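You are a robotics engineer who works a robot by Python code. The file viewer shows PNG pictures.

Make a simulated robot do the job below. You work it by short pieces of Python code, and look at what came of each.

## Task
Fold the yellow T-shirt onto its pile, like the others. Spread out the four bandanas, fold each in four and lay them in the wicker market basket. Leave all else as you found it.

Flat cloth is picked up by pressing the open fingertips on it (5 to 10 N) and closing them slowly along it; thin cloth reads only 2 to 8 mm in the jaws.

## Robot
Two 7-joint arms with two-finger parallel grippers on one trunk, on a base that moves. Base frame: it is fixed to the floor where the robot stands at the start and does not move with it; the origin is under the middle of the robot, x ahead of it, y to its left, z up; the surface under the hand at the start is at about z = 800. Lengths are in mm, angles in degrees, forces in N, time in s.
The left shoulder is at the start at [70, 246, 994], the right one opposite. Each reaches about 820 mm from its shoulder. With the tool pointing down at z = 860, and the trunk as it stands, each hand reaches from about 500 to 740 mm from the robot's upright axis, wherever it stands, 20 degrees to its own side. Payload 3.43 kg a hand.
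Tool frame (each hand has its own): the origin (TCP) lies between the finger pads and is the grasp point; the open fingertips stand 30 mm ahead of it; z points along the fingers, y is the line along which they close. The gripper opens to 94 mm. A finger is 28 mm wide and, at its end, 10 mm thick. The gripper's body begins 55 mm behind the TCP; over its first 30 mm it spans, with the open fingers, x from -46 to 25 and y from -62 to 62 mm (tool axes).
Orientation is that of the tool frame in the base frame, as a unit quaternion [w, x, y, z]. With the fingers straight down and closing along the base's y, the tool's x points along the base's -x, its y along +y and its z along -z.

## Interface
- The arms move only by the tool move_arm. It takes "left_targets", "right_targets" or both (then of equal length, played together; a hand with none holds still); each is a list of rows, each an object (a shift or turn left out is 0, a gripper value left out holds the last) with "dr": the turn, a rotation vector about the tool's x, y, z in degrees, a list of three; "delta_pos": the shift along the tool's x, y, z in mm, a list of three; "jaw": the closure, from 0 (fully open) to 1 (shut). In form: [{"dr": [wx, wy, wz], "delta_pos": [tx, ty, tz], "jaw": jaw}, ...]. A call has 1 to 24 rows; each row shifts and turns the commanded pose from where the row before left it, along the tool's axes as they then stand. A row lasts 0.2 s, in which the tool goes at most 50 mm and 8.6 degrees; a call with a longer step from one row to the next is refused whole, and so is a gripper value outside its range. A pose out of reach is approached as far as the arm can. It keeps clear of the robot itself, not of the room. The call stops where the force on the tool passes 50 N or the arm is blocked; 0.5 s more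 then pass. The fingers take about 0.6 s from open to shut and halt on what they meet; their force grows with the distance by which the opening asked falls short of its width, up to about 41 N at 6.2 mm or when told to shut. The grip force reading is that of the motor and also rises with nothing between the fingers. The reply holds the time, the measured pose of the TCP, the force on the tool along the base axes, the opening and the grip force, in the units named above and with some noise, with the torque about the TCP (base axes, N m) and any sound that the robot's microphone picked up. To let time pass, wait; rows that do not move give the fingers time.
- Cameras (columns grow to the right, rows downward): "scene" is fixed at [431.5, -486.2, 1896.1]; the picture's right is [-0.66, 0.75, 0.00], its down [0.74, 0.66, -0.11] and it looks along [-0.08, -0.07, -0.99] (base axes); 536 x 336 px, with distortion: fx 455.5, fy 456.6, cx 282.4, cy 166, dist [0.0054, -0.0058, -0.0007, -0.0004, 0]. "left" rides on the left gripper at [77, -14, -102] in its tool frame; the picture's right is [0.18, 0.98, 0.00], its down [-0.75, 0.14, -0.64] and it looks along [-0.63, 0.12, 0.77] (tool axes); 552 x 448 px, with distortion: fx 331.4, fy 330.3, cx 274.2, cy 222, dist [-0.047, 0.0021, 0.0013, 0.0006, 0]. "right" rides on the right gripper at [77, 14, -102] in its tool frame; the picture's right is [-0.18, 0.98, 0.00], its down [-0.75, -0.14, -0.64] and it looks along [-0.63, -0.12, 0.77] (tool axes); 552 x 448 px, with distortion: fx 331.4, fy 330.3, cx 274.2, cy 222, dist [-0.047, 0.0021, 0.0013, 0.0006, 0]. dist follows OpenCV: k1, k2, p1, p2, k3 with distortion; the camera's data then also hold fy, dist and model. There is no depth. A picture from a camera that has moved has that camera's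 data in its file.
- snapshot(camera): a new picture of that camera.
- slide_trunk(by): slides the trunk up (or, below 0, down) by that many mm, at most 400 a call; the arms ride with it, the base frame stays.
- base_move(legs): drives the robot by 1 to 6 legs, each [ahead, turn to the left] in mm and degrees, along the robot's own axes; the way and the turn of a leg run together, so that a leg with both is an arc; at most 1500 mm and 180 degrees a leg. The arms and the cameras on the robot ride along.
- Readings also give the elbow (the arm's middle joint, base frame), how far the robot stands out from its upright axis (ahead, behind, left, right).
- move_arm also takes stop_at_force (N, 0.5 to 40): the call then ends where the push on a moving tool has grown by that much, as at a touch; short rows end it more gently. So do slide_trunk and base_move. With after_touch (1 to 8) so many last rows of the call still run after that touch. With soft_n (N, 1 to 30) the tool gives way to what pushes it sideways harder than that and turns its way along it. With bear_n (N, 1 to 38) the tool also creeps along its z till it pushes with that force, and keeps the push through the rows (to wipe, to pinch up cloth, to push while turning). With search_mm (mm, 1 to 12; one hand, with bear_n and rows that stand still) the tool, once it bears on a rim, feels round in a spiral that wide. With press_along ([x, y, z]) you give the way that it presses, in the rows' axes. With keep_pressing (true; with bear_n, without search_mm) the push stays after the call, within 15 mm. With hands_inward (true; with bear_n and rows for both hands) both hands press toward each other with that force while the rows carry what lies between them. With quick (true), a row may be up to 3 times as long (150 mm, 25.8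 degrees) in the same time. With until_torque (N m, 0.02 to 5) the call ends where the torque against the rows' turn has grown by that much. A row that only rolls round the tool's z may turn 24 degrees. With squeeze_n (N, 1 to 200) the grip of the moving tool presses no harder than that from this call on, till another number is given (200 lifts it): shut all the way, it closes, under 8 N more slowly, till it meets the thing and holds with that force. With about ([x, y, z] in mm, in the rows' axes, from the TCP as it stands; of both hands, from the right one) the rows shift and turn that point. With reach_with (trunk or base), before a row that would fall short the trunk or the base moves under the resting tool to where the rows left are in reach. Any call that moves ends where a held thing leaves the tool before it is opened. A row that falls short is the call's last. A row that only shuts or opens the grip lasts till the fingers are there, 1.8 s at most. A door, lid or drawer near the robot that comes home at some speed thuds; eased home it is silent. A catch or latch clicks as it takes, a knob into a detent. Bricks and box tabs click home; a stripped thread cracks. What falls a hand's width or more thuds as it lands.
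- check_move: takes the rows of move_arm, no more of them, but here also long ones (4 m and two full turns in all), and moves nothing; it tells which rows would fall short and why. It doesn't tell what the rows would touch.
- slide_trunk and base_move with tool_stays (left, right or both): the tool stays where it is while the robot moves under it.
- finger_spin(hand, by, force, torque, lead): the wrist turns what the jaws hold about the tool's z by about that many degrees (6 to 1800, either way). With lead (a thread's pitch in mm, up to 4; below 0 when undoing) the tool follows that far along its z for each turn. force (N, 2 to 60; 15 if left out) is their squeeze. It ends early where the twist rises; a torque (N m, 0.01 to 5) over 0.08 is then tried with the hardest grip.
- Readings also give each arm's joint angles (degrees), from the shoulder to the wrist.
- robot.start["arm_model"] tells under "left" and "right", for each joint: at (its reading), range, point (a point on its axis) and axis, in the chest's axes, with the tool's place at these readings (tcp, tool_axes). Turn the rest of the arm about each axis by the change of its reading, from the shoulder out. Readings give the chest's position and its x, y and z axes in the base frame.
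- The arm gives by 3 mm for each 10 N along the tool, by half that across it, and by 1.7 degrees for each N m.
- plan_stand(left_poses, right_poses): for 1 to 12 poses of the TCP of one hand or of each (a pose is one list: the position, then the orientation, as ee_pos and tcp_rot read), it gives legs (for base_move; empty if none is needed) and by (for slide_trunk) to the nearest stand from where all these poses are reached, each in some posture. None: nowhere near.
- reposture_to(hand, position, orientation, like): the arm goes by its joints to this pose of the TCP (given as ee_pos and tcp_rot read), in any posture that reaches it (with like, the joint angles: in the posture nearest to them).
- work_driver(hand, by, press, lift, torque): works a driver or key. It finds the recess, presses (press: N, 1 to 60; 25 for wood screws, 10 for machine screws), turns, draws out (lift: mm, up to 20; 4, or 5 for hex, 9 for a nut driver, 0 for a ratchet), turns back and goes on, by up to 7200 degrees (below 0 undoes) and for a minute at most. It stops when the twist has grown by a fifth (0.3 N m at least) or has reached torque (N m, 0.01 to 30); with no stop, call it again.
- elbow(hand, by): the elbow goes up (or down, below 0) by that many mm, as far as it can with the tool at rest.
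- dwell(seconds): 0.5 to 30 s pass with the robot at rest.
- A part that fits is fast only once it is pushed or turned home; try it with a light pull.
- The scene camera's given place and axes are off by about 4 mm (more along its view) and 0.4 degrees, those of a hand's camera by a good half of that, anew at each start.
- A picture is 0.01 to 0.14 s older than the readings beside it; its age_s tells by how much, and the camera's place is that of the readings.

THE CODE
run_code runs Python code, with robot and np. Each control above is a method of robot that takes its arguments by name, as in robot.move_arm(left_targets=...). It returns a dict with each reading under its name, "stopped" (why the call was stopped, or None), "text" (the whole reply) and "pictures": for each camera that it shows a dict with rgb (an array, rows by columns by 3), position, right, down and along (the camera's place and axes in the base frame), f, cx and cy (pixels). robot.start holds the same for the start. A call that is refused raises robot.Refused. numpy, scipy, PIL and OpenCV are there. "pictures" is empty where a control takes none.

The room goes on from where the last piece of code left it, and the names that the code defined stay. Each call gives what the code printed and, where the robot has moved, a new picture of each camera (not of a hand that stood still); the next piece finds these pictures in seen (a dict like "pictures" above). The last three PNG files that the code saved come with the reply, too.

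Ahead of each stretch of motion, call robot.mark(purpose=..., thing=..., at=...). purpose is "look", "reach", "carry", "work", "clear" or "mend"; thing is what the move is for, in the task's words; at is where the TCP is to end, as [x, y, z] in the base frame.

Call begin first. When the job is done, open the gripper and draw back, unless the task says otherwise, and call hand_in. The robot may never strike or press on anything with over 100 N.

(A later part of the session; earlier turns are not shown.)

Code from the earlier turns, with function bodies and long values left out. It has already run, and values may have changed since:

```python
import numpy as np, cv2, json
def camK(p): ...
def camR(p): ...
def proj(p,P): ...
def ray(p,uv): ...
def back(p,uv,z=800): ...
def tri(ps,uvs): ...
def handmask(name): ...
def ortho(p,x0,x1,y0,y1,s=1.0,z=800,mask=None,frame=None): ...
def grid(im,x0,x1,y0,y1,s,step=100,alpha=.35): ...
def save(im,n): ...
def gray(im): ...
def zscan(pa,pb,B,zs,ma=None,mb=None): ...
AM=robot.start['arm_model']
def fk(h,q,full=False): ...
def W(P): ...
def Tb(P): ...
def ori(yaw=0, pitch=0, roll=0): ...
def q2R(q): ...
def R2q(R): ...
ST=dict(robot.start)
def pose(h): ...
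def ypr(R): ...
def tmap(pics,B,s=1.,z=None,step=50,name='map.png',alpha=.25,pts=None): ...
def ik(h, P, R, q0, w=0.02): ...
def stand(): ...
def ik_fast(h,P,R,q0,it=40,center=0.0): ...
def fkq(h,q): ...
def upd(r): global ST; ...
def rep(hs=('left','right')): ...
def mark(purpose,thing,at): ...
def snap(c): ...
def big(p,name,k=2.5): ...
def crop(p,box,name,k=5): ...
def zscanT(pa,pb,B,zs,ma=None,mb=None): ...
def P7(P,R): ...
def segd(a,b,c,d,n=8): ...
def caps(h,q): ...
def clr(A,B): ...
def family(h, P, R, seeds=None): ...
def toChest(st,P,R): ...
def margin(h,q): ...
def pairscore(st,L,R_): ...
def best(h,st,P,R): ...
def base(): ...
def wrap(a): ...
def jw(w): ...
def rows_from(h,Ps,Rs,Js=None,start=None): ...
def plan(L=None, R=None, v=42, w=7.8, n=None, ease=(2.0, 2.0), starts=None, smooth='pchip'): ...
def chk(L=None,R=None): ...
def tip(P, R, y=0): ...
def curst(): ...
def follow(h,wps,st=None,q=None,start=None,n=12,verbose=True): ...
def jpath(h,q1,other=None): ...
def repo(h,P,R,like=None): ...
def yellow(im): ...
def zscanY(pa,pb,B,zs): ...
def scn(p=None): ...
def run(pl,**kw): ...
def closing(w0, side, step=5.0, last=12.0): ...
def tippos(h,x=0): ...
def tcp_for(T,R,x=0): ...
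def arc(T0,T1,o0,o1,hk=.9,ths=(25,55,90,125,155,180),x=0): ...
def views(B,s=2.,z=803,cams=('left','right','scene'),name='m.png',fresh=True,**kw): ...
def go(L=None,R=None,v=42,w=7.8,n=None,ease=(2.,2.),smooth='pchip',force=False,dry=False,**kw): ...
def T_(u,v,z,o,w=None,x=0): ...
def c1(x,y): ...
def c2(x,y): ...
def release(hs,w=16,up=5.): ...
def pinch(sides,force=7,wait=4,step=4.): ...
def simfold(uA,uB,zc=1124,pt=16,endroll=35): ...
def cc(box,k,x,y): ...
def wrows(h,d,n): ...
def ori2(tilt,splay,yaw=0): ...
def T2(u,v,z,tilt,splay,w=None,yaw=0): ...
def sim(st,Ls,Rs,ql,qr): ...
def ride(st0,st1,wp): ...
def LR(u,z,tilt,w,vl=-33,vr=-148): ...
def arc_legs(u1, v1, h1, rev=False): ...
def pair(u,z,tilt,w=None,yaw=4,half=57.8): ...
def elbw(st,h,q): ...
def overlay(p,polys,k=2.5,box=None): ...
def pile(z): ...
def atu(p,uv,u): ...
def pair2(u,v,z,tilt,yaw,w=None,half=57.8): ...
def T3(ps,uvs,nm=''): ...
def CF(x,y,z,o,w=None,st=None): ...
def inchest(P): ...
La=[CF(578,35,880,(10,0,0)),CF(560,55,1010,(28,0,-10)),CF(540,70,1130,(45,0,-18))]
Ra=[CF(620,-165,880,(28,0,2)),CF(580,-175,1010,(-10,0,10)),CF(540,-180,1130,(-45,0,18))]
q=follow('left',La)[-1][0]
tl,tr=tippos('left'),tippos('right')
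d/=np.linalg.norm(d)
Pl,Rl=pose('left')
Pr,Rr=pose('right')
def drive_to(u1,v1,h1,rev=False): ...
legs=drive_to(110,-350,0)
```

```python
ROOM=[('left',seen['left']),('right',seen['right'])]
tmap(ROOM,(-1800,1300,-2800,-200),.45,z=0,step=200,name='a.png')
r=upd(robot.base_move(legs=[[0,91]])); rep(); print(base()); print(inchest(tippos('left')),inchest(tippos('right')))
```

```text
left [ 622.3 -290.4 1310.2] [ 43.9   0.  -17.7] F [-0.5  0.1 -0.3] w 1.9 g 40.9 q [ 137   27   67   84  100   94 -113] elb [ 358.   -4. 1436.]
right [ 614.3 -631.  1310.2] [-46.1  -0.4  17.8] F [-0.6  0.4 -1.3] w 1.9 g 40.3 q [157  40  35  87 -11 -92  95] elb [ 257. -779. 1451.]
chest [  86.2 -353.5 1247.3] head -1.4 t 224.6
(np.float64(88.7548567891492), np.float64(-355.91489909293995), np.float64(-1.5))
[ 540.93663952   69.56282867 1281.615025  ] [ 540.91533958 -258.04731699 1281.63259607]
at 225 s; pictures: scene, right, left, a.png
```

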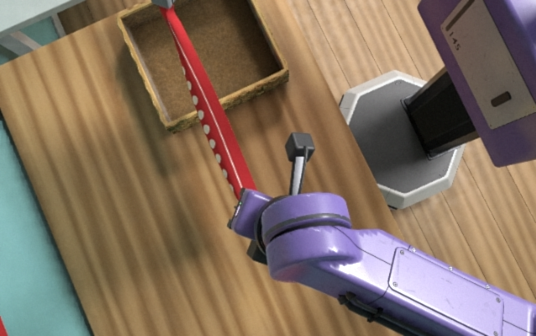

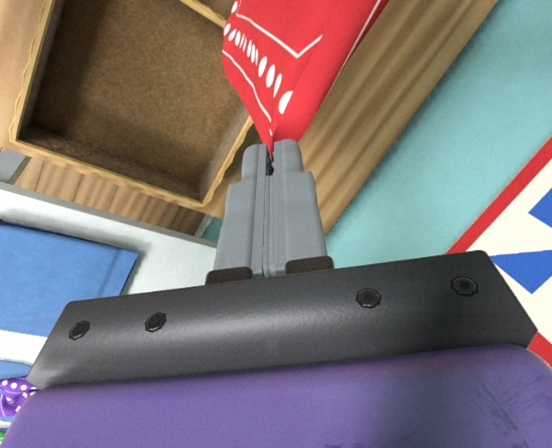

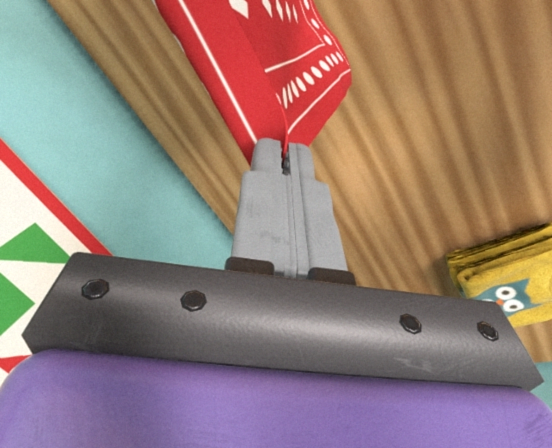

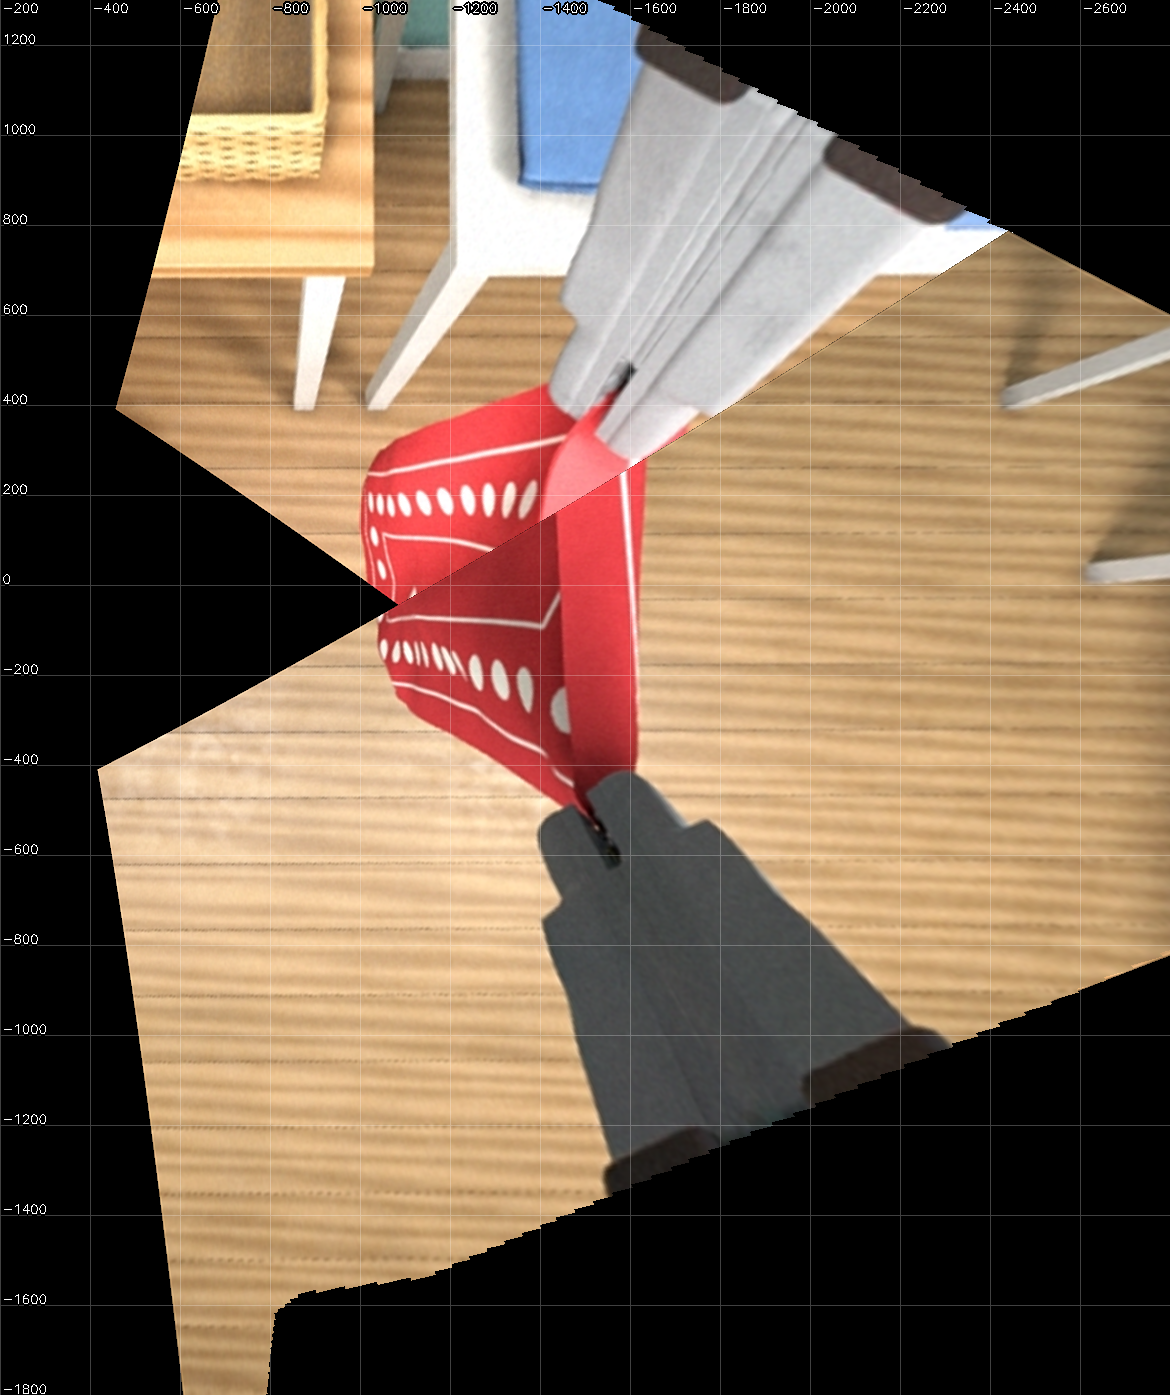

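```python
ROOM+=[('right',seen['right'])]
def sym(u,z,lean,vc=-290,half=163,yaw=45,w=None):
    return T_(u,vc+half,z,(yaw,0,-lean),w),T_(u,vc-half,z,(-yaw,0,lean),w)
seq=[sym(720,1235,22,vc=-350),sym(792,1168,24),sym(772,1122,24),sym(600,958,26),sym(435,817,28),sym(402,808,28)]
La,Ra=[a for a,b in seq],[b for a,b in seq]
follow('left',La); follow('right',Ra); go(La,Ra,v=32,dry=True)
```

```text
left [ 712.05339413 -179.05339413 1262.81551564] [ 128   36   62   74   99   88 -128] err 0.3 elbow [276. 393. 144.]
left [ 783.37181285 -118.37181285 1195.40636373] [ 115   33   62   55  102   83 -142] err 0.2 elbow [309. 381.  98.]
left [ 763.37181285 -118.37181285 1149.40636373] [ 114   39   62   67  100   76 -135] err 0.1 elbow [296. 408.  86.]
left [ 590.70074368 -117.70074368  984.96382139] [ 113   67   49  116   75   49 -101] err 0.0 elbow [199. 505.  33.]
left [ 425.04100423 -117.04100423  843.48842779] [ 91  80  37 131  21  33 -62] err 0.0 elbow [136. 529. -22.]
left [ 392.04100423 -117.04100423  834.48842779] [ 87  83  36 134  11  34 -57] err 0.0 elbow [119. 532. -27.]
right [ 712.05339413 -520.94660587 1262.81551564] [137  22  43  70 -12 -78  91] err 0.0 elbow [ 273. -338.  187.]
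right [ 783.37181285 -461.62818715 1195.40636373] [119   8  45  46 -11 -75  86] err 0.3 elbow [ 333. -267.  124.]
right [ 763.37181285 -461.62818715 1149.40636373] [121  12  43  60 -17 -63  86] err 0.1 elbow [ 327. -289.  131.]
right [ 590.70074368 -462.29925632  984.96382139] [133  11  21 112 -43  -8  94] err 0.0 elbow [ 297. -289.  177.]
right [ 425.04100423 -462.95899577  843.48842779] [117 -22   8 129 -32  48  72] err 0.1 elbow [ 321. -134.   96.]
right [ 392.04100423 -462.95899577  834.48842779] [113 -22  10 132 -28  55  65] err 0.0 elbow [ 326. -133.   79.]
28 rows: every row is in reach
at 225 s; pictures: scene
```

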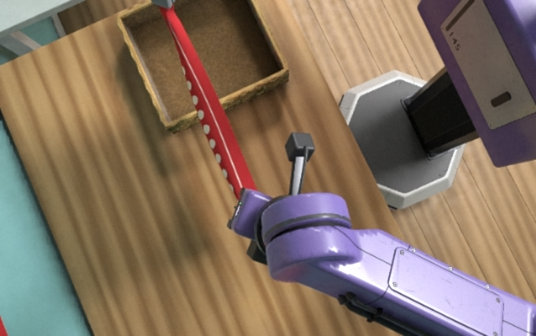

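```python
s0=curst(); pre=[sym(765,1272,24)]
ql,qr=sim(s0,[pre[0][0]],[pre[0][1]],np.array(ST['left_joint angles']),np.array(ST['right_joint angles']))
seq=[sym(772,1130,24),sym(600,962,26),sym(435,817,26),sym(402,808,26)]
for dz in (110,):
    sim((s0[0],s0[1],s0[2],s0[3]-dz),[a for a,b in seq],[b for a,b in seq],ql,qr)
```

```text
[ 756. -118. 1299.] [ 126   31   62   52  100   97 -146] 0 | [128   8  47  43  -4 -89  93] 0 clr 228 474
[ 763. -118. 1157.] [ 123   32   62   55  101   92 -144] 0 | [127   8  46  46  -6 -83  91] 0 clr 228 474
[ 591. -118.  989.] [ 128   70   52  118   82   67 -109] 0 | [146  22  29 114 -35 -29  96] 0 clr 235 290
[ 426. -118.  844.] [112  97  39 143  47  58 -98] 12 | [146 -19  17 142 -40  33  92] 0 clr 239 187
[ 393. -118.  835.] [ 74  97  70 143  49  49 -96] 31 | [143 -22  19 143 -36  36  89] 17 clr 242 187
at 225 s; pictures: none, as the robot has not moved
```

```python
s0=curst(); P,R=pose('right')
F=family('right',*toChest(s0,P,R),seeds=ST['right_joint angles'])
lay=[sym(720,1235,22,vc=-350),sym(792,1168,24),sym(772,1122,24),sym(600,958,26),sym(435,817,26),sym(402,808,26)]
f1=[sym(420,870,18,yaw=55),sym(480,935,8,yaw=72),sym(520,950,3,yaw=82)]
f2=[sym(690,905,-8,yaw=100),sym(722,850,-14,yaw=110),sym(728,808,-18,yaw=115)]
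s1=(s0[0]+125,s0[1]-3,s0[2],s0[3])
for q in [f for f in F if 55<f[2]<80][:2]:
    print('start',q.round(),elbw(s0,'right',q))
    a,b=sim(s0,[x for x,y in lay+f1],[y for x,y in lay+f1],np.array(ST['left_joint angles']),q)
    a,b=sim(s1,[x for x,y in f2],[y for x,y in f2],a,b)
print('as is')
a,b=sim(s0,[x for x,y in lay+f1],[y for x,y in lay+f1],np.array(ST['left_joint angles']),np.array(ST['right_joint angles']))
a,b=sim(s1,[x for x,y in f2],[y for x,y in f2],a,b)
```

```text
start [ 140.   51.   62.   87.  -23. -106.  111.] [ 285. -814. 1394.]
[ 712. -179. 1263.] [ 128   36   62   74   99   88 -128] 0 | [125  30  66  70 -30 -89 104] 0 clr 222 423
[ 783. -118. 1195.] [ 115   33   62   55  102   83 -142] 0 | [111  14  68  46 -32 -82  95] 0 clr 228 483
[ 763. -118. 1149.] [ 114   39   62   67  100   76 -135] 0 | [111  20  65  60 -38 -73  97] 0 clr 228 461
[ 591. -118.  985.] [ 113   67   49  116   75   49 -101] 0 | [117  35  44 112 -84 -36 128] 0 clr 235 309
[ 426. -118.  844.] [ 92  79  37 131  24  36 -64] 0 | [  85   45   47  128 -141  -51  171] 0 clr 235 229
[ 393. -118.  835.] [ 88  82  36 134  14  36 -59] 0 | [  75   49   51  131 -146  -57  171] 0 clr 235 213
[ 412. -122.  899.] [ 99  83  41 142  29  59 -68] 0 | [  69   51   73  136 -116  -80  171] 0 clr 184 179
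[ 476. -126.  965.] [108  70  52 133  52  77 -63] 0 | [  11   16  146  126 -102 -147  171] 26 clr 139 217
[ 518. -127.  980.] [108  62  56 122  62  82 -61] 0 | [  21   18  146  114  -99 -139  171] 58 clr 141 267
[ 694. -126.  935.] [ 98  50  60  99  75  83 -58] 0 | [  32   12  146   85  -98 -130  171] 78 clr 155 361
[ 729. -125.  879.] [ 88  41  62  79  83  81 -60] 0 | [  46    1  146   49 -100 -124  171] 56 clr 168 429
[ 736. -123.  837.] [ 80  36  64  67  88  81 -63] 0 | [  49   -2  146   35 -102 -118  171] 34 clr 183 463
start [ 133.   53.   72.   87.  -26. -110.  115.] [ 295. -819. 1375.]
[ 712. -179. 1263.] [ 128   36   62   74   99   88 -128] 0 | [120  32  75  70 -35 -93 108] 0 clr 222 423
[ 783. -118. 1195.] [ 115   33   62   55  102   83 -142] 0 | [108  15  76  46 -39 -86  98] 0 clr 228 483
[ 763. -118. 1149.] [ 114   39   62   67  100   76 -135] 0 | [107  21  73  60 -45 -77 101] 0 clr 228 461
[ 591. -118.  985.] [ 113   67   49  116   75   49 -101] 0 | [106  42  56 112 -87 -47 130] 0 clr 235 309
[ 426. -118.  844.] [ 92  79  37 131  24  36 -64] 0 | [  82   47   50  128 -140  -52  168] 0 clr 235 229
[ 393. -118.  835.] [ 88  82  36 134  14  36 -59] 0 | [  75   49   51  131 -146  -57  171] 0 clr 235 213
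[ 412. -122.  899.] [ 99  83  41 142  29  59 -68] 0 | [  69   51   73  136 -116  -80  171] 0 clr 184 179
[ 476. -126.  965.] [108  70  52 133  52  77 -63] 0 | [  11   16  146  126 -102 -147  171] 26 clr 139 217
[ 518. -127.  980.] [108  62  56 122  62  82 -61] 0 | [  21   18  146  114  -99 -139  171] 58 clr 141 267
[ 694. -126.  935.] [ 98  50  60  99  75  83 -58] 0 | [  32   12  146   85  -98 -130  171] 78 clr 155 361
[ 729. -125.  879.] [ 88  41  62  79  83  81 -60] 0 | [  46    1  146   49 -100 -124  171] 56 clr 168 429
[ 736. -123.  837.] [ 80  36  64  67  88  81 -63] 0 | [  49   -2  146   35 -102 -118  171] 34 clr 183 463
as is
[ 712. -179. 1263.] [ 128   36   62   74   99   88 -128] 0 | [137  22  43  70 -12 -78  91] 0 clr 222 423
[ 783. -118. 1195.] [ 115   33   62   55  102   83 -142] 0 | [119   8  45  46 -11 -75  86] 0 clr 228 483
[ 763. -118. 1149.] [ 114   39   62   67  100   76 -135] 0 | [121  12  43  60 -17 -63  86] 0 clr 228 461
[ 591. -118.  985.] [ 113   67   49  116   75   49 -101] 0 | [133  11  21 112 -43  -8  94] 0 clr 235 309
[ 426. -118.  844.] [ 92  79  37 131  24  36 -64] 0 | [118 -22   9 128 -30  44  74] 0 clr 235 229
[ 393. -118.  835.] [ 88  82  36 134  14  36 -59] 0 | [115 -22  10 131 -26  51  66] 0 clr 235 213
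[ 412. -122.  899.] [ 99  83  41 142  29  59 -68] 0 | [134 -19  20 136 -10  26  77] 0 clr 184 179
[ 476. -126.  965.] [108  70  52 133  52  77 -63] 0 | [147 -17  21 125   9 -12  94] 0 clr 133 217
[ 518. -127.  980.] [108  62  56 122  62  82 -61] 0 | [144 -19  17 113  16 -29 104] 0 clr 122 267
[ 694. -126.  935.] [ 98  50  60  99  75  83 -58] 0 | [126 -20   8  90  26 -48 121] 0 clr 136 361
[ 729. -125.  879.] [ 88  41  62  79  83  81 -60] 0 | [109 -17   3  70  30 -59 131] 0 clr 163 429
[ 736. -123.  837.] [ 80  36  64  67  88  81 -63] 0 | [ 97 -15   2  57  31 -65 137] 0 clr 184 463
at 225 s; pictures: none, as the robot has not moved
```

```python
La,Ra=[a for a,b in lay],[b for a,b in lay]
mark('work','red bandana: spread on the table',La[-1][0])
r=go(La,Ra,v=40); rep()
tmap([('scene',scn())],(340,840,-580,-40),2,z=801,name='a.png')
```

```text
left [ 392.2 -117.7  834.9] [ 45.1   0.  -25.8] F [ 0.5 -0.1 -0.3] w 1.9 g 41.5 q [ 87  82  37 134  14  37 -60] elb [ 224.  175. 1221.]
right [ 393.2 -461.1  835.2] [-45.2  -0.   25.8] F [ 0.2 -0.2  0.2] w 1.9 g 40.8 q [112 -10  14 131 -20  48  51] elb [ 424. -549. 1328.]
chest [  86.1 -352.5 1247.2] head -1.4 t 230.3
at 230 s; pictures: scene, right, left, a.png
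```

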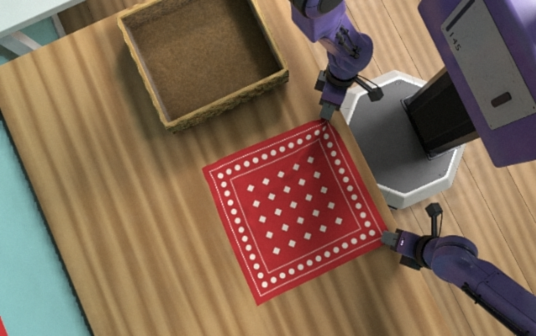

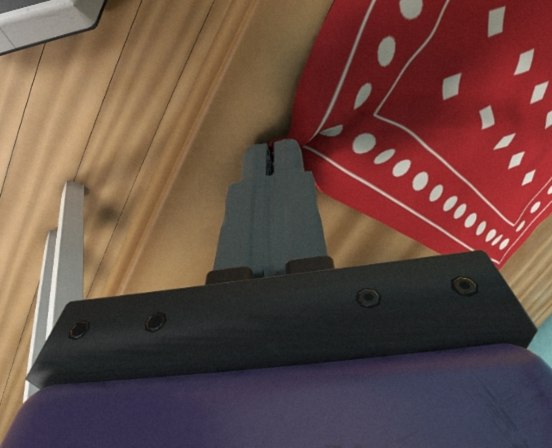

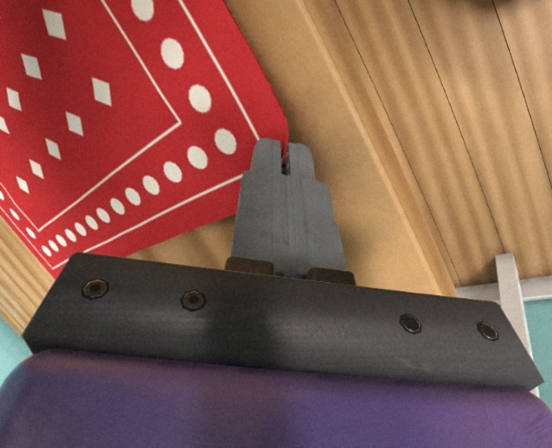

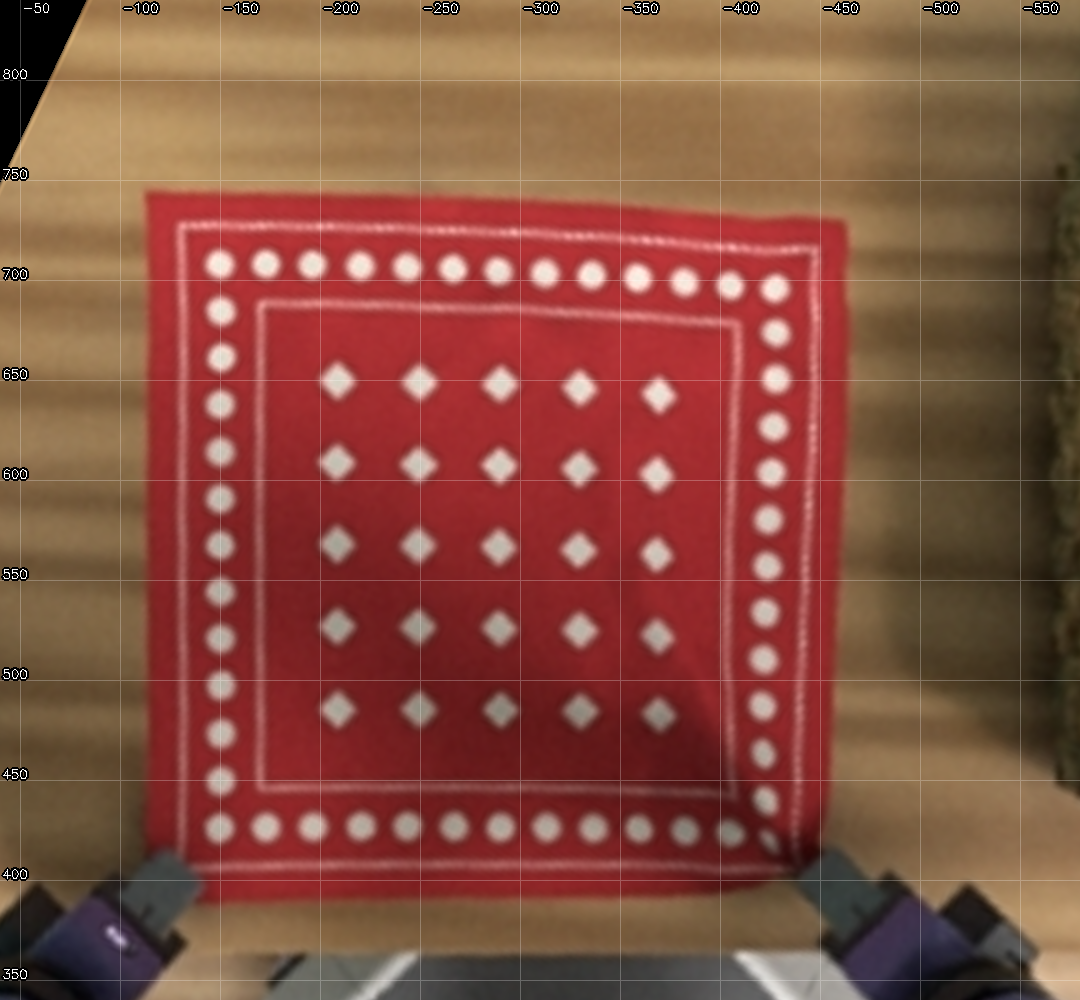

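```python
rep()
```

```text
left [ 392.2 -117.7  834.9] [ 45.1   0.  -25.8] F [ 0.5 -0.1 -0.3] w 1.9 g 41.5 q [ 87  82  37 134  14  37 -60] elb [ 224.  175. 1221.]
right [ 393.2 -461.1  835.2] [-45.2  -0.   25.8] F [ 0.2 -0.2  0.2] w 1.9 g 40.8 q [112 -10  14 131 -20  48  51] elb [ 424. -549. 1328.]
chest [  86.1 -352.5 1247.2] head -1.4 t 230.3
at 230 s; pictures: none, as the robot has not moved
```

```python
views((330,900,-900,0),s=1.3,z=802)
```

```text
at 230 s; pictures: none, as the robot has not moved
```

```python
import os; print(os.getcwd(), os.listdir('.')[:40])
views((330,900,-900,0),s=0.9,z=802,name='m2.png')
```

```text
/workdir/runs/start0 ['now.json', '.link', '.new', 'a.png', 'left_big.png', '.mark', 'c.png', 'map.png', '.shown', 'printed.txt', 'scene_big.png', 'pics', 'right_big.png', 'map2.png', 'm.png', 'b.png']
at 230 s; pictures: none, as the robot has not moved
```

View /workdir/runs/start0/m2.png

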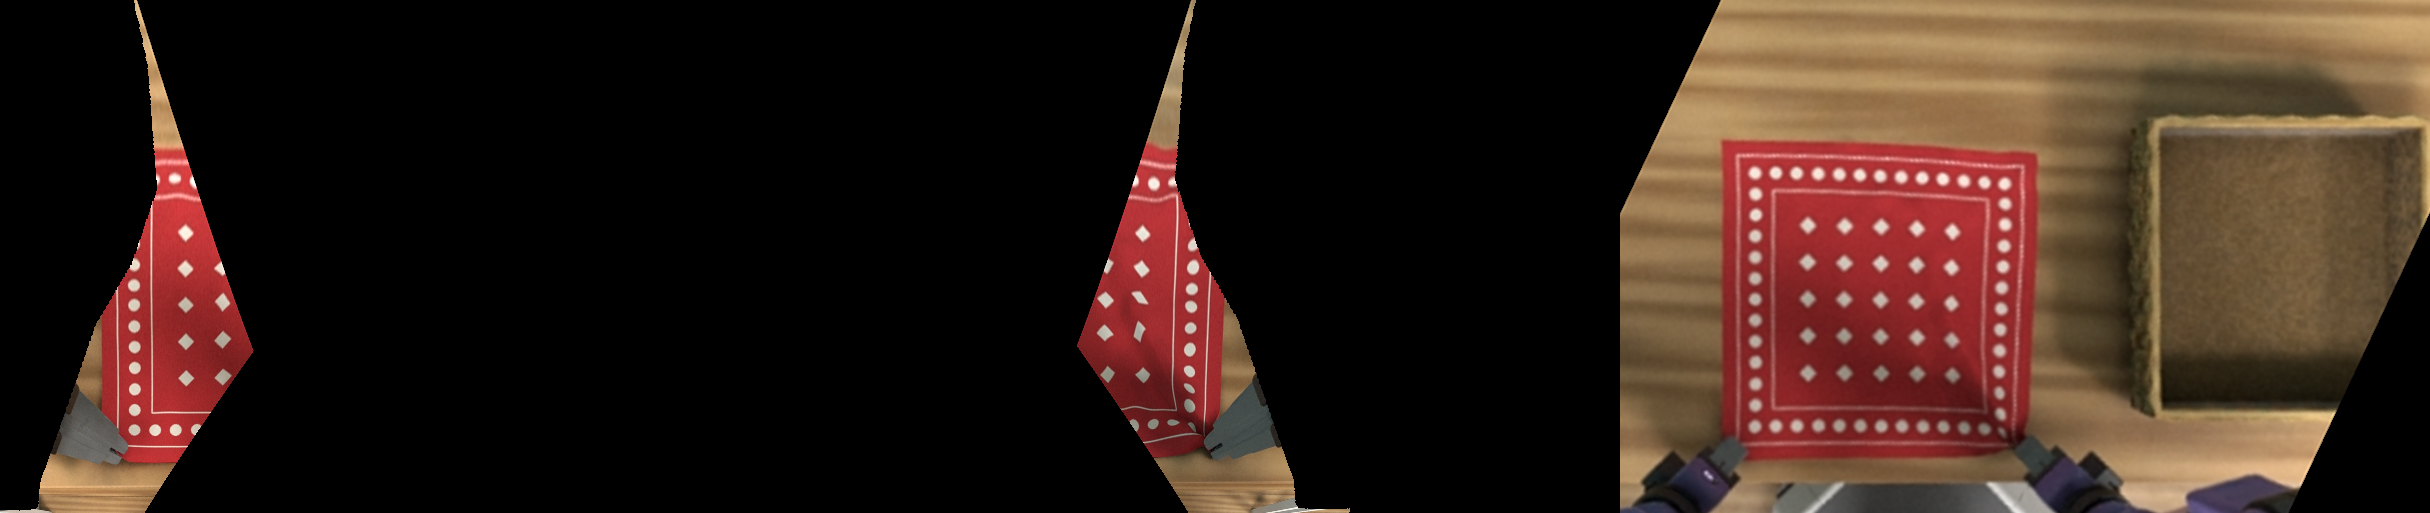

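```python
st=curst(); ql=np.array(ST['left_joint angles']); qr=np.array(ST['right_joint angles'])
f1=[sym(415,836,22,yaw=48),sym(443,874,16,yaw=56),sym(482,922,8,yaw=70),sym(508,942,3,yaw=80)]
ql1,qr1=sim(st,[a for a,b in f1],[b for a,b in f1],ql,qr)
for adv in (110,125,140):
    a=np.radians(st[2]); st1=(st[0]+adv*np.cos(a),st[1]+adv*np.sin(a),st[2],st[3])
    f2=[sym(665,915,-5,yaw=95),sym(698,870,-10,yaw=104),sym(718,834,-15,yaw=112),sym(726,811,-18,yaw=115)]
    print(adv); sim(st1,[a for a,b in f2],[b for a,b in f2],ql1,qr1)
print(AM['left']['range'],AM['right']['range'])
print(go([a for a,b in f1],[b for a,b in f1],v=30,dry=True))
```

```text
[ 407. -119.  864.] [ 93  83  39 137  24  47 -67] 0 | [121 -10  17 133 -12  37  55] 0 clr 213 199
[ 436. -122.  903.] [100  78  44 138  35  61 -68] 0 | [133 -13  20 132   5  18  63] 0 clr 176 197
[ 478. -126.  952.] [106  69  52 132  51  75 -64] 0 | [145 -20  19 124  23 -11  79] 0 clr 135 223
[ 506. -127.  972.] [107  63  56 124  60  81 -61] 0 | [145 -22  16 115  25 -27  95] 0 clr 122 257
110
[ 668. -127.  945.] [100  53  59 105  71  82 -58] 0 | [131 -22   9  96  27 -44 114] 0 clr 127 338
[ 703. -126.  900.] [ 92  45  61  88  79  81 -59] 0 | [116 -21   3  79  30 -53 124] 0 clr 145 400
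[ 725. -124.  863.] [ 85  38  63  73  85  81 -61] 0 | [104 -18   0  63  33 -62 133] 0 clr 170 448
[ 734. -123.  840.] [ 80  34  65  63  89  83 -65] 0 | [ 95 -15  -1  52  35 -69 137] 0 clr 184 474
125
[ 668. -127.  945.] [101  55  58 109  70  82 -56] 0 | [133 -22  10 100  27 -41 114] 0 clr 127 323
[ 703. -126.  900.] [ 92  47  61  92  77  80 -56] 0 | [118 -21   4  83  30 -50 123] 0 clr 145 386
[ 725. -124.  863.] [ 85  41  63  78  84  80 -59] 0 | [106 -18   1  68  33 -59 131] 0 clr 170 434
[ 734. -123.  840.] [ 81  37  64  68  88  81 -62] 0 | [ 98 -16   0  59  34 -64 135] 0 clr 184 460
140
[ 668. -127.  945.] [101  57  58 112  69  82 -54] 0 | [135 -22  12 103  26 -39 113] 0 clr 127 309
[ 703. -126.  900.] [ 93  49  60  96  76  79 -54] 0 | [120 -21   5  87  30 -47 121] 0 clr 145 372
[ 725. -124.  863.] [ 86  43  62  82  83  79 -56] 0 | [108 -18   2  73  33 -56 129] 0 clr 170 420
[ 734. -123.  840.] [ 81  39  64  73  87  80 -59] 0 | [101 -16   1  64  34 -61 133] 0 clr 184 447
[[-66.0, 170.0], [-23.0, 147.0], [-147.0, 147.0], [2.0, 144.0], [-164.0, 164.0], [-164.0, 164.0], [-172.0, 172.0]] [[-66.0, 170.0], [-23.0, 147.0], [-147.0, 147.0], [2.0, 144.0], [-164.0, 164.0], [-164.0, 164.0], [-172.0, 172.0]]
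9 rows: every row is in reach
True
at 230 s; pictures: scene
```

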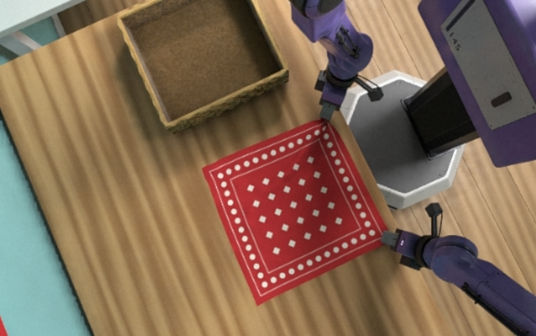

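```python
for nm,st_,wp,q in (('now',st,pose('right'),qr),('mid',st,f1[-1][1],qr1)):
    fam=family('right',*toChest(st_,wp[0],wp[1]),seeds=q)
    print(nm)
    for q_ in fam: print('  ',q_.round().astype(int),np.round(elbw(st_,'right',q_)))
print(AM['right']['axis'],AM['right']['point'],AM['right']['at'])
```

```text
now
   [112 -10  13 131 -21  48  51] [ 425. -548. 1328.]
   [110  -3  16 131 -17  47  41] [ 431. -586. 1321.]
   [108   5  18 131 -13  47  30] [ 433. -622. 1310.]
   [105  12  21 131  -9  47  19] [ 431. -658. 1297.]
   [102  19  24 131  -5  48   9] [ 425. -691. 1281.]
   [ 99  26  28 131  -2  49  -2] [ 414. -722. 1262.]
   [ 95  33  32 131   0  50 -12] [ 400. -749. 1242.]
   [ 89  39  37 131   2  52 -22] [ 383. -773. 1221.]
   [ 83  44  44 131   3  55 -31] [ 363. -793. 1200.]
   [ 76  49  51 131   4  57 -39] [ 343. -807. 1179.]
   [ 68  52  59 131   4  59 -46] [ 323. -818. 1160.]
   [ 60  55  67 131   4  61 -53] [ 303. -825. 1143.]
   [ 51  56  76 131   4  63 -59] [ 284. -829. 1126.]
   [ 42  57  85 131   4  65 -64] [ 265. -831. 1111.]
   [ 33  57  94 131   3  67 -70] [ 246. -830. 1097.]
   [114 -18  11 131 -24  49  62] [ 413. -510. 1333.]
mid
   [145 -22  16 115  25 -27  95] [ 327. -488. 1450.]
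   [144 -18  18 115  15 -26 103] [ 334. -505. 1451.]
   [143 -15  19 115   4 -26 111] [ 341. -521. 1452.]
   [142 -11  21 115  -6 -26 120] [ 348. -537. 1451.]
   [140  -8  22 115 -16 -27 128] [ 355. -555. 1449.]
   [139  -4  24 115 -26 -29 137] [ 362. -574. 1445.]
   [136   1  27 115 -35 -33 145] [ 369. -595. 1439.]
   [134   6  30 115 -43 -37 153] [ 377. -619. 1429.]
   [130  11  33 115 -51 -43 160] [ 384. -645. 1414.]
   [126  17  38 115 -57 -49 166] [ 390. -672. 1395.]
[[0.0, -1.0, 0.0001], [0.9424, 0.0, -0.3346], [0.3219, 0.2731, 0.9065], [0.767, 0.4861, -0.4188], [0.4053, -0.8731, -0.2711], [-0.547, -0.6716, -0.4999], [0.0005, -0.0008, -1.0]] [[69.9, -176.9, 0.1], [69.9, -246.1, 0.1], [97.9, -222.4, 78.9], [179.6, -191.7, 264.2], [237.7, -286.3, 260.8], [329.9, -484.8, 199.2], [329.9, -484.9, 144.2]] [160.44, -15.84, -59.65, 110.72, 51.71, -88.33, -39.32]
at 230 s; pictures: none, as the robot has not moved
```

```python
a=np.radians(st[2]); st1=(st[0]+125*np.cos(a),st[1]+125*np.sin(a),st[2],st[3])
for q0 in ([99,26,28,131,-2,49,-2],[89,39,37,131,2,52,-22],[68,52,59,131,4,59,-46],[42,57,85,131,4,65,-64]):
    print(q0)
    a1,b1=sim(st,[a for a,b in f1],[b for a,b in f1],ql,np.array(q0,float))
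    sim(st1,[a for a,b in f2],[b for a,b in f2],a1,b1)
print(AM['left']['axis'],AM['left']['point'],AM['left']['at'])
```

```text
[99, 26, 28, 131, -2, 49, -2]
[ 407. -119.  864.] [ 93  83  39 137  24  47 -67] 0 | [107  23  29 133  13  45  -3] 0 clr 213 199
[ 436. -122.  903.] [100  78  44 138  35  61 -68] 0 | [118  18  31 132  42  39  -9] 0 clr 176 197
[ 478. -126.  952.] [106  69  52 132  51  75 -64] 0 | [126  16  35 124  83  41 -30] 0 clr 135 223
[ 506. -127.  972.] [107  63  56 124  60  81 -61] 0 | [125  18  39 115  95  51 -40] 0 clr 122 257
[ 668. -127.  945.] [101  55  58 109  70  82 -56] 0 | [115  16  41 100 105  59 -43] 0 clr 127 323
[ 703. -126.  900.] [ 92  47  61  92  77  80 -56] 0 | [104  13  41  83 110  63 -47] 0 clr 145 386
[ 725. -124.  863.] [ 85  41  63  78  84  80 -59] 0 | [ 95  10  43  68 114  67 -51] 0 clr 170 434
[ 734. -123.  840.] [ 81  37  64  68  88  81 -62] 0 | [ 89   8  44  59 117  71 -56] 0 clr 184 460
[89, 39, 37, 131, 2, 52, -22]
[ 407. -119.  864.] [ 93  83  39 137  24  47 -67] 0 | [ 97  37  39 133  16  53 -25] 0 clr 213 199
[ 436. -122.  903.] [100  78  44 138  35  61 -68] 0 | [105  34  43 132  39  56 -30] 0 clr 176 197
[ 478. -126.  952.] [106  69  52 132  51  75 -64] 0 | [110  32  51 124  64  64 -38] 0 clr 135 223
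[ 506. -127.  972.] [107  63  56 124  60  81 -61] 0 | [110  31  54 115  74  70 -42] 0 clr 122 257
[ 668. -127.  945.] [101  55  58 109  70  82 -56] 0 | [103  26  56  99  83  74 -41] 0 clr 127 323
[ 703. -126.  900.] [ 92  47  61  92  77  80 -56] 0 | [ 94  21  57  83  88  75 -45] 0 clr 145 386
[ 725. -124.  863.] [ 85  41  63  78  84  80 -59] 0 | [ 86  17  59  68  94  77 -49] 0 clr 170 434
[ 734. -123.  840.] [ 81  37  64  68  88  81 -62] 0 | [ 82  14  60  59  96  79 -53] 0 clr 184 460
[68, 52, 59, 131, 4, 59, -46]
[ 407. -119.  864.] [ 93  83  39 137  24  47 -67] 0 | [ 74  51  61 133  14  65 -50] 0 clr 213 199
[ 436. -122.  903.] [100  78  44 138  35  61 -68] 0 | [ 80  47  66 132  29  75 -51] 0 clr 176 197
[ 478. -126.  952.] [106  69  52 132  51  75 -64] 0 | [ 86  42  74 124  45  86 -52] 0 clr 135 223
[ 506. -127.  972.] [107  63  56 124  60  81 -61] 0 | [ 88  39  78 115  52  92 -51] 0 clr 122 257
[ 668. -127.  945.] [101  55  58 109  70  82 -56] 0 | [ 83  33  80  99  58  94 -48] 0 clr 127 323
[ 703. -126.  900.] [ 92  47  61  92  77  80 -56] 0 | [ 77  27  81  83  62  93 -49] 0 clr 145 386
[ 725. -124.  863.] [ 85  41  63  78  84  80 -59] 0 | [ 72  22  82  68  67  92 -51] 0 clr 170 434
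[ 734. -123.  840.] [ 81  37  64  68  88  81 -62] 0 | [ 70  18  83  59  69  92 -55] 0 clr 184 460
[42, 57, 85, 131, 4, 65, -64]
[ 407. -119.  864.] [ 93  83  39 137  24  47 -67] 0 | [ 47  56  87 133  10  74 -67] 0 clr 213 199
[ 436. -122.  903.] [100  78  44 138  35  61 -68] 0 | [ 55  51  91 132  18  89 -67] 0 clr 176 197
[ 478. -126.  952.] [106  69  52 132  51  75 -64] 0 | [ 63  44  97 124  28 104 -65] 0 clr 135 223
[ 506. -127.  972.] [107  63  56 124  60  81 -61] 0 | [ 67  39  99 115  33 111 -63] 0 clr 122 257
[ 668. -127.  945.] [101  55  58 109  70  82 -56] 0 | [ 64  33 101  99  36 113 -59] 0 clr 127 323
[ 703. -126.  900.] [ 92  47  61  92  77  80 -56] 0 | [ 61  26 103  83  38 110 -59] 0 clr 145 386
[ 725. -124.  863.] [ 85  41  63  78  84  80 -59] 0 | [ 58  21 105  68  41 107 -59] 0 clr 170 434
[ 734. -123.  840.] [ 81  37  64  68  88  81 -62] 0 | [ 57  17 107  59  43 105 -62] 0 clr 184 460
[[0.0, -1.0, 0.0001], [-0.6352, 0.0001, 0.7723], [-0.7694, -0.0871, -0.6328], [0.615, 0.1671, -0.7707], [-0.294, 0.9554, -0.0275], [0.5149, 0.6963, 0.5], [-0.0004, 0.0006, 1.0]] [[69.9, 177.2, 0.1], [69.9, 246.4, 0.0], [136.7, 254.0, 55.0], [297.8, 242.5, 181.0], [351.0, 147.5, 202.9], [417.8, -69.8, 209.1], [417.8, -69.8, 154.1]] [129.43, 4.99, 80.34, 80.77, 93.16, 111.68, -143.49]
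at 230 s; pictures: none, as the robot has not moved
```

```python
mark('work','red bandana: fold in half',[726,-127,840])
r=upd(robot.elbow(hand='right',by=-120)); print(r['stopped']); rep()
go([a for a,b in f1],[b for a,b in f1],v=30,ease=(2,1)); rep()
views((330,900,-620,0),s=1.0,z=802,name='m.png',cams=('scene',))
```

```text
None
left [ 392.7 -118.8  835. ] [ 45.1   0.  -25.8] F [-0.5 -0.1 -0.3] w 1.9 g 41.0 q [ 87  82  37 134  14  37 -60] elb [ 226.  175. 1220.]
right [ 392.9 -462.2  835.5] [-45.3  -0.1  25.8] F [-0.   1.1 -0.5] w 1.9 g 41.0 q [ 87  41  40 131   3  53 -25] elb [ 375. -783. 1213.]
chest [  85.9 -353.5 1247.1] head -1.4 t 232.0
left [ 506.1 -126.2  971.6] [80.  -0.5 -3. ] F [-0.9  0.1 -0.2] w 1.9 g 41.0 q [109  63  54 124  61  80 -61] elb [ 317.  135. 1280.]
right [ 506.  -452.5  971.9] [-79.6  -0.1   3.3] F [-0.7 -0.1 -0.7] w 1.9 g 41.8 q [108  32  57 116  71  72 -42] elb [ 398. -739. 1312.]
chest [  86.1 -352.9 1247.5] head -1.4 t 234.2
at 234 s; pictures: scene, right, left, m.png
```

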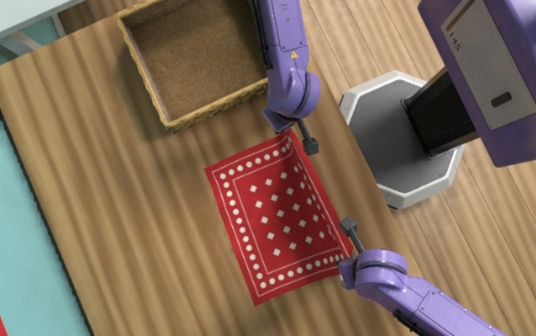

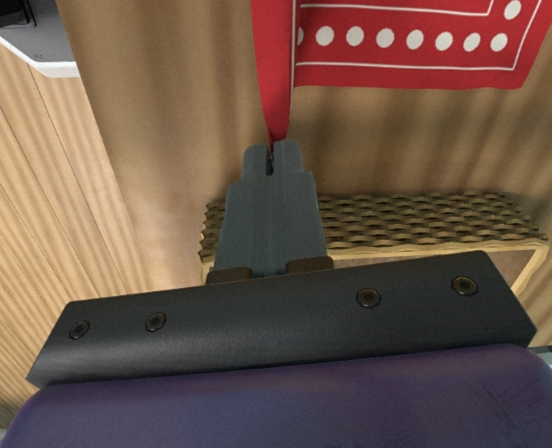

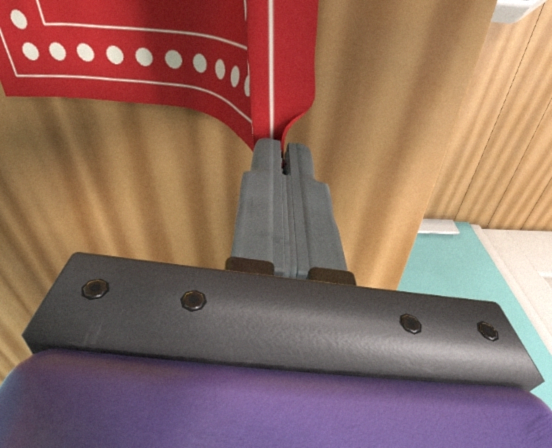

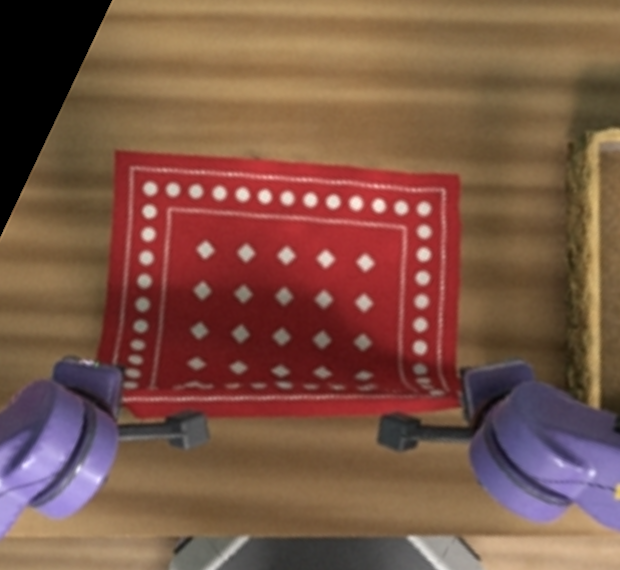

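```python
r=upd(robot.base_move(legs=[[125,0]])); print(r['stopped']); rep()
def pair(ul,ur,z,lean,yaw,vl=-128,vr=-451,w=None):
    return T_(ul,vl,z,(yaw,0,-lean),w),T_(ur,vr,z,(-yaw,0,lean),w)
f2=[pair(672,655,912,-5,95),pair(705,683,868,-10,104),pair(726,702,830,-15,112)]
go([a for a,b in f2],[b for a,b in f2],v=26,ease=(1,2)); rep()
views((480,850,-560,-20),s=1.2,z=802,name='m.png')
```

```text
None
left [ 636.  -128.4  970.8] [79.8 -0.4 -2.9] F [-0.3 -0.4 -0.4] w 1.9 g 41.2 q [109  63  54 124  61  80 -61] elb [ 446.  133. 1280.]
right [ 636.2 -455.3  971. ] [-79.5  -0.1   3.2] F [-0.7  0.7 -1.4] w 1.9 g 41.4 q [108  32  57 116  71  72 -42] elb [ 527. -742. 1312.]
chest [ 216.7 -355.9 1247.4] head -1.4 t 236.2
left [ 731.6 -125.2  859.9] [ 1.121e+02 -1.000e-01  1.480e+01] F [-0.3  0.2  0.7] w 1.9 g 40.7 q [ 86  40  61  77  86  79 -59] elb [ 532.   48. 1216.]
right [ 707.4 -453.9  859.8] [-112.1   -0.3  -14.9] F [ 0.6  0.4 -1. ] w 1.9 g 41.4 q [ 86  20  61  75  89  76 -44] elb [ 555. -687. 1211.]
chest [ 214.8 -356.  1247.5] head -1.4 t 238.5
at 239 s; pictures: scene, right, left, m.png
```

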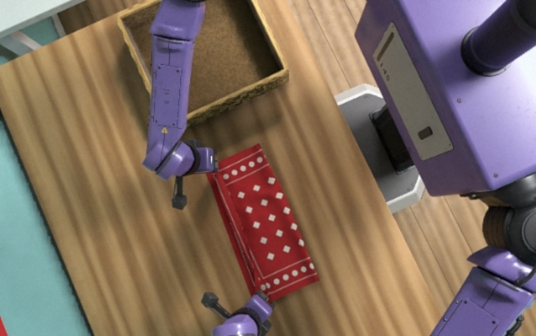

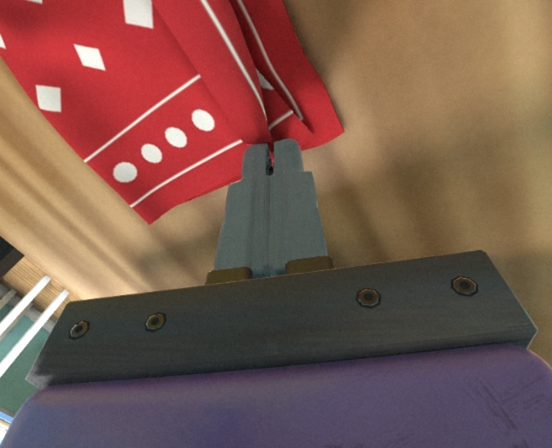

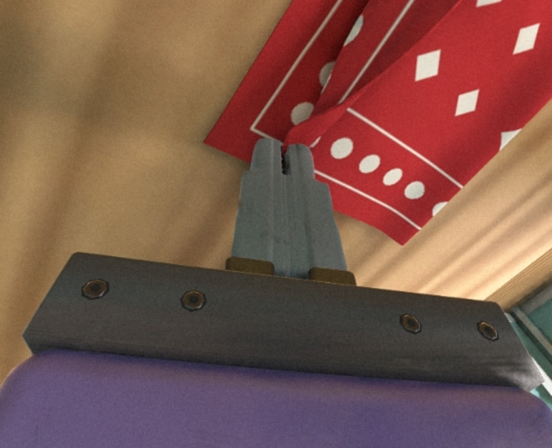

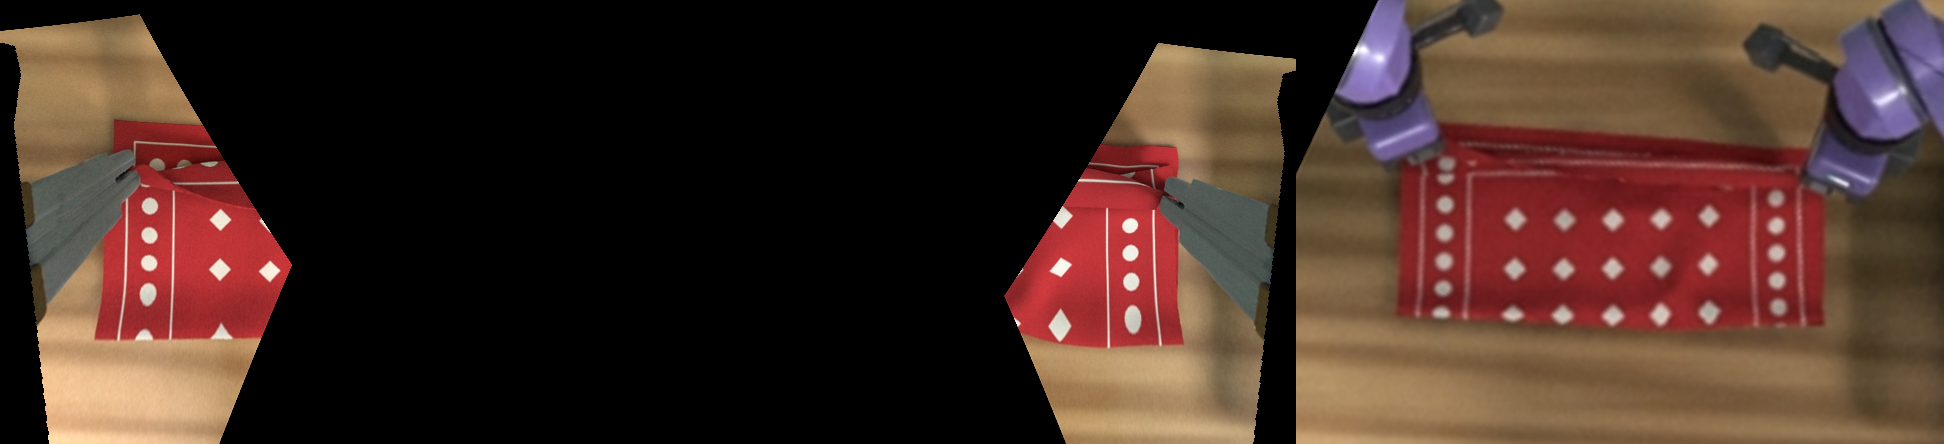

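```python
pl_,pr_,ps_=snap('left'),snap('right'),scn()
crop(pl_,(180,0,552,260),'a.png',k=3); crop(pr_,(30,0,400,240),'b.png',k=3)
tmap([('scene',ps_)],(540,800,-520,-60),3.0,z=804,name='c.png',step=0)
```

```text
at 239 s; pictures: a.png, b.png, c.png
```

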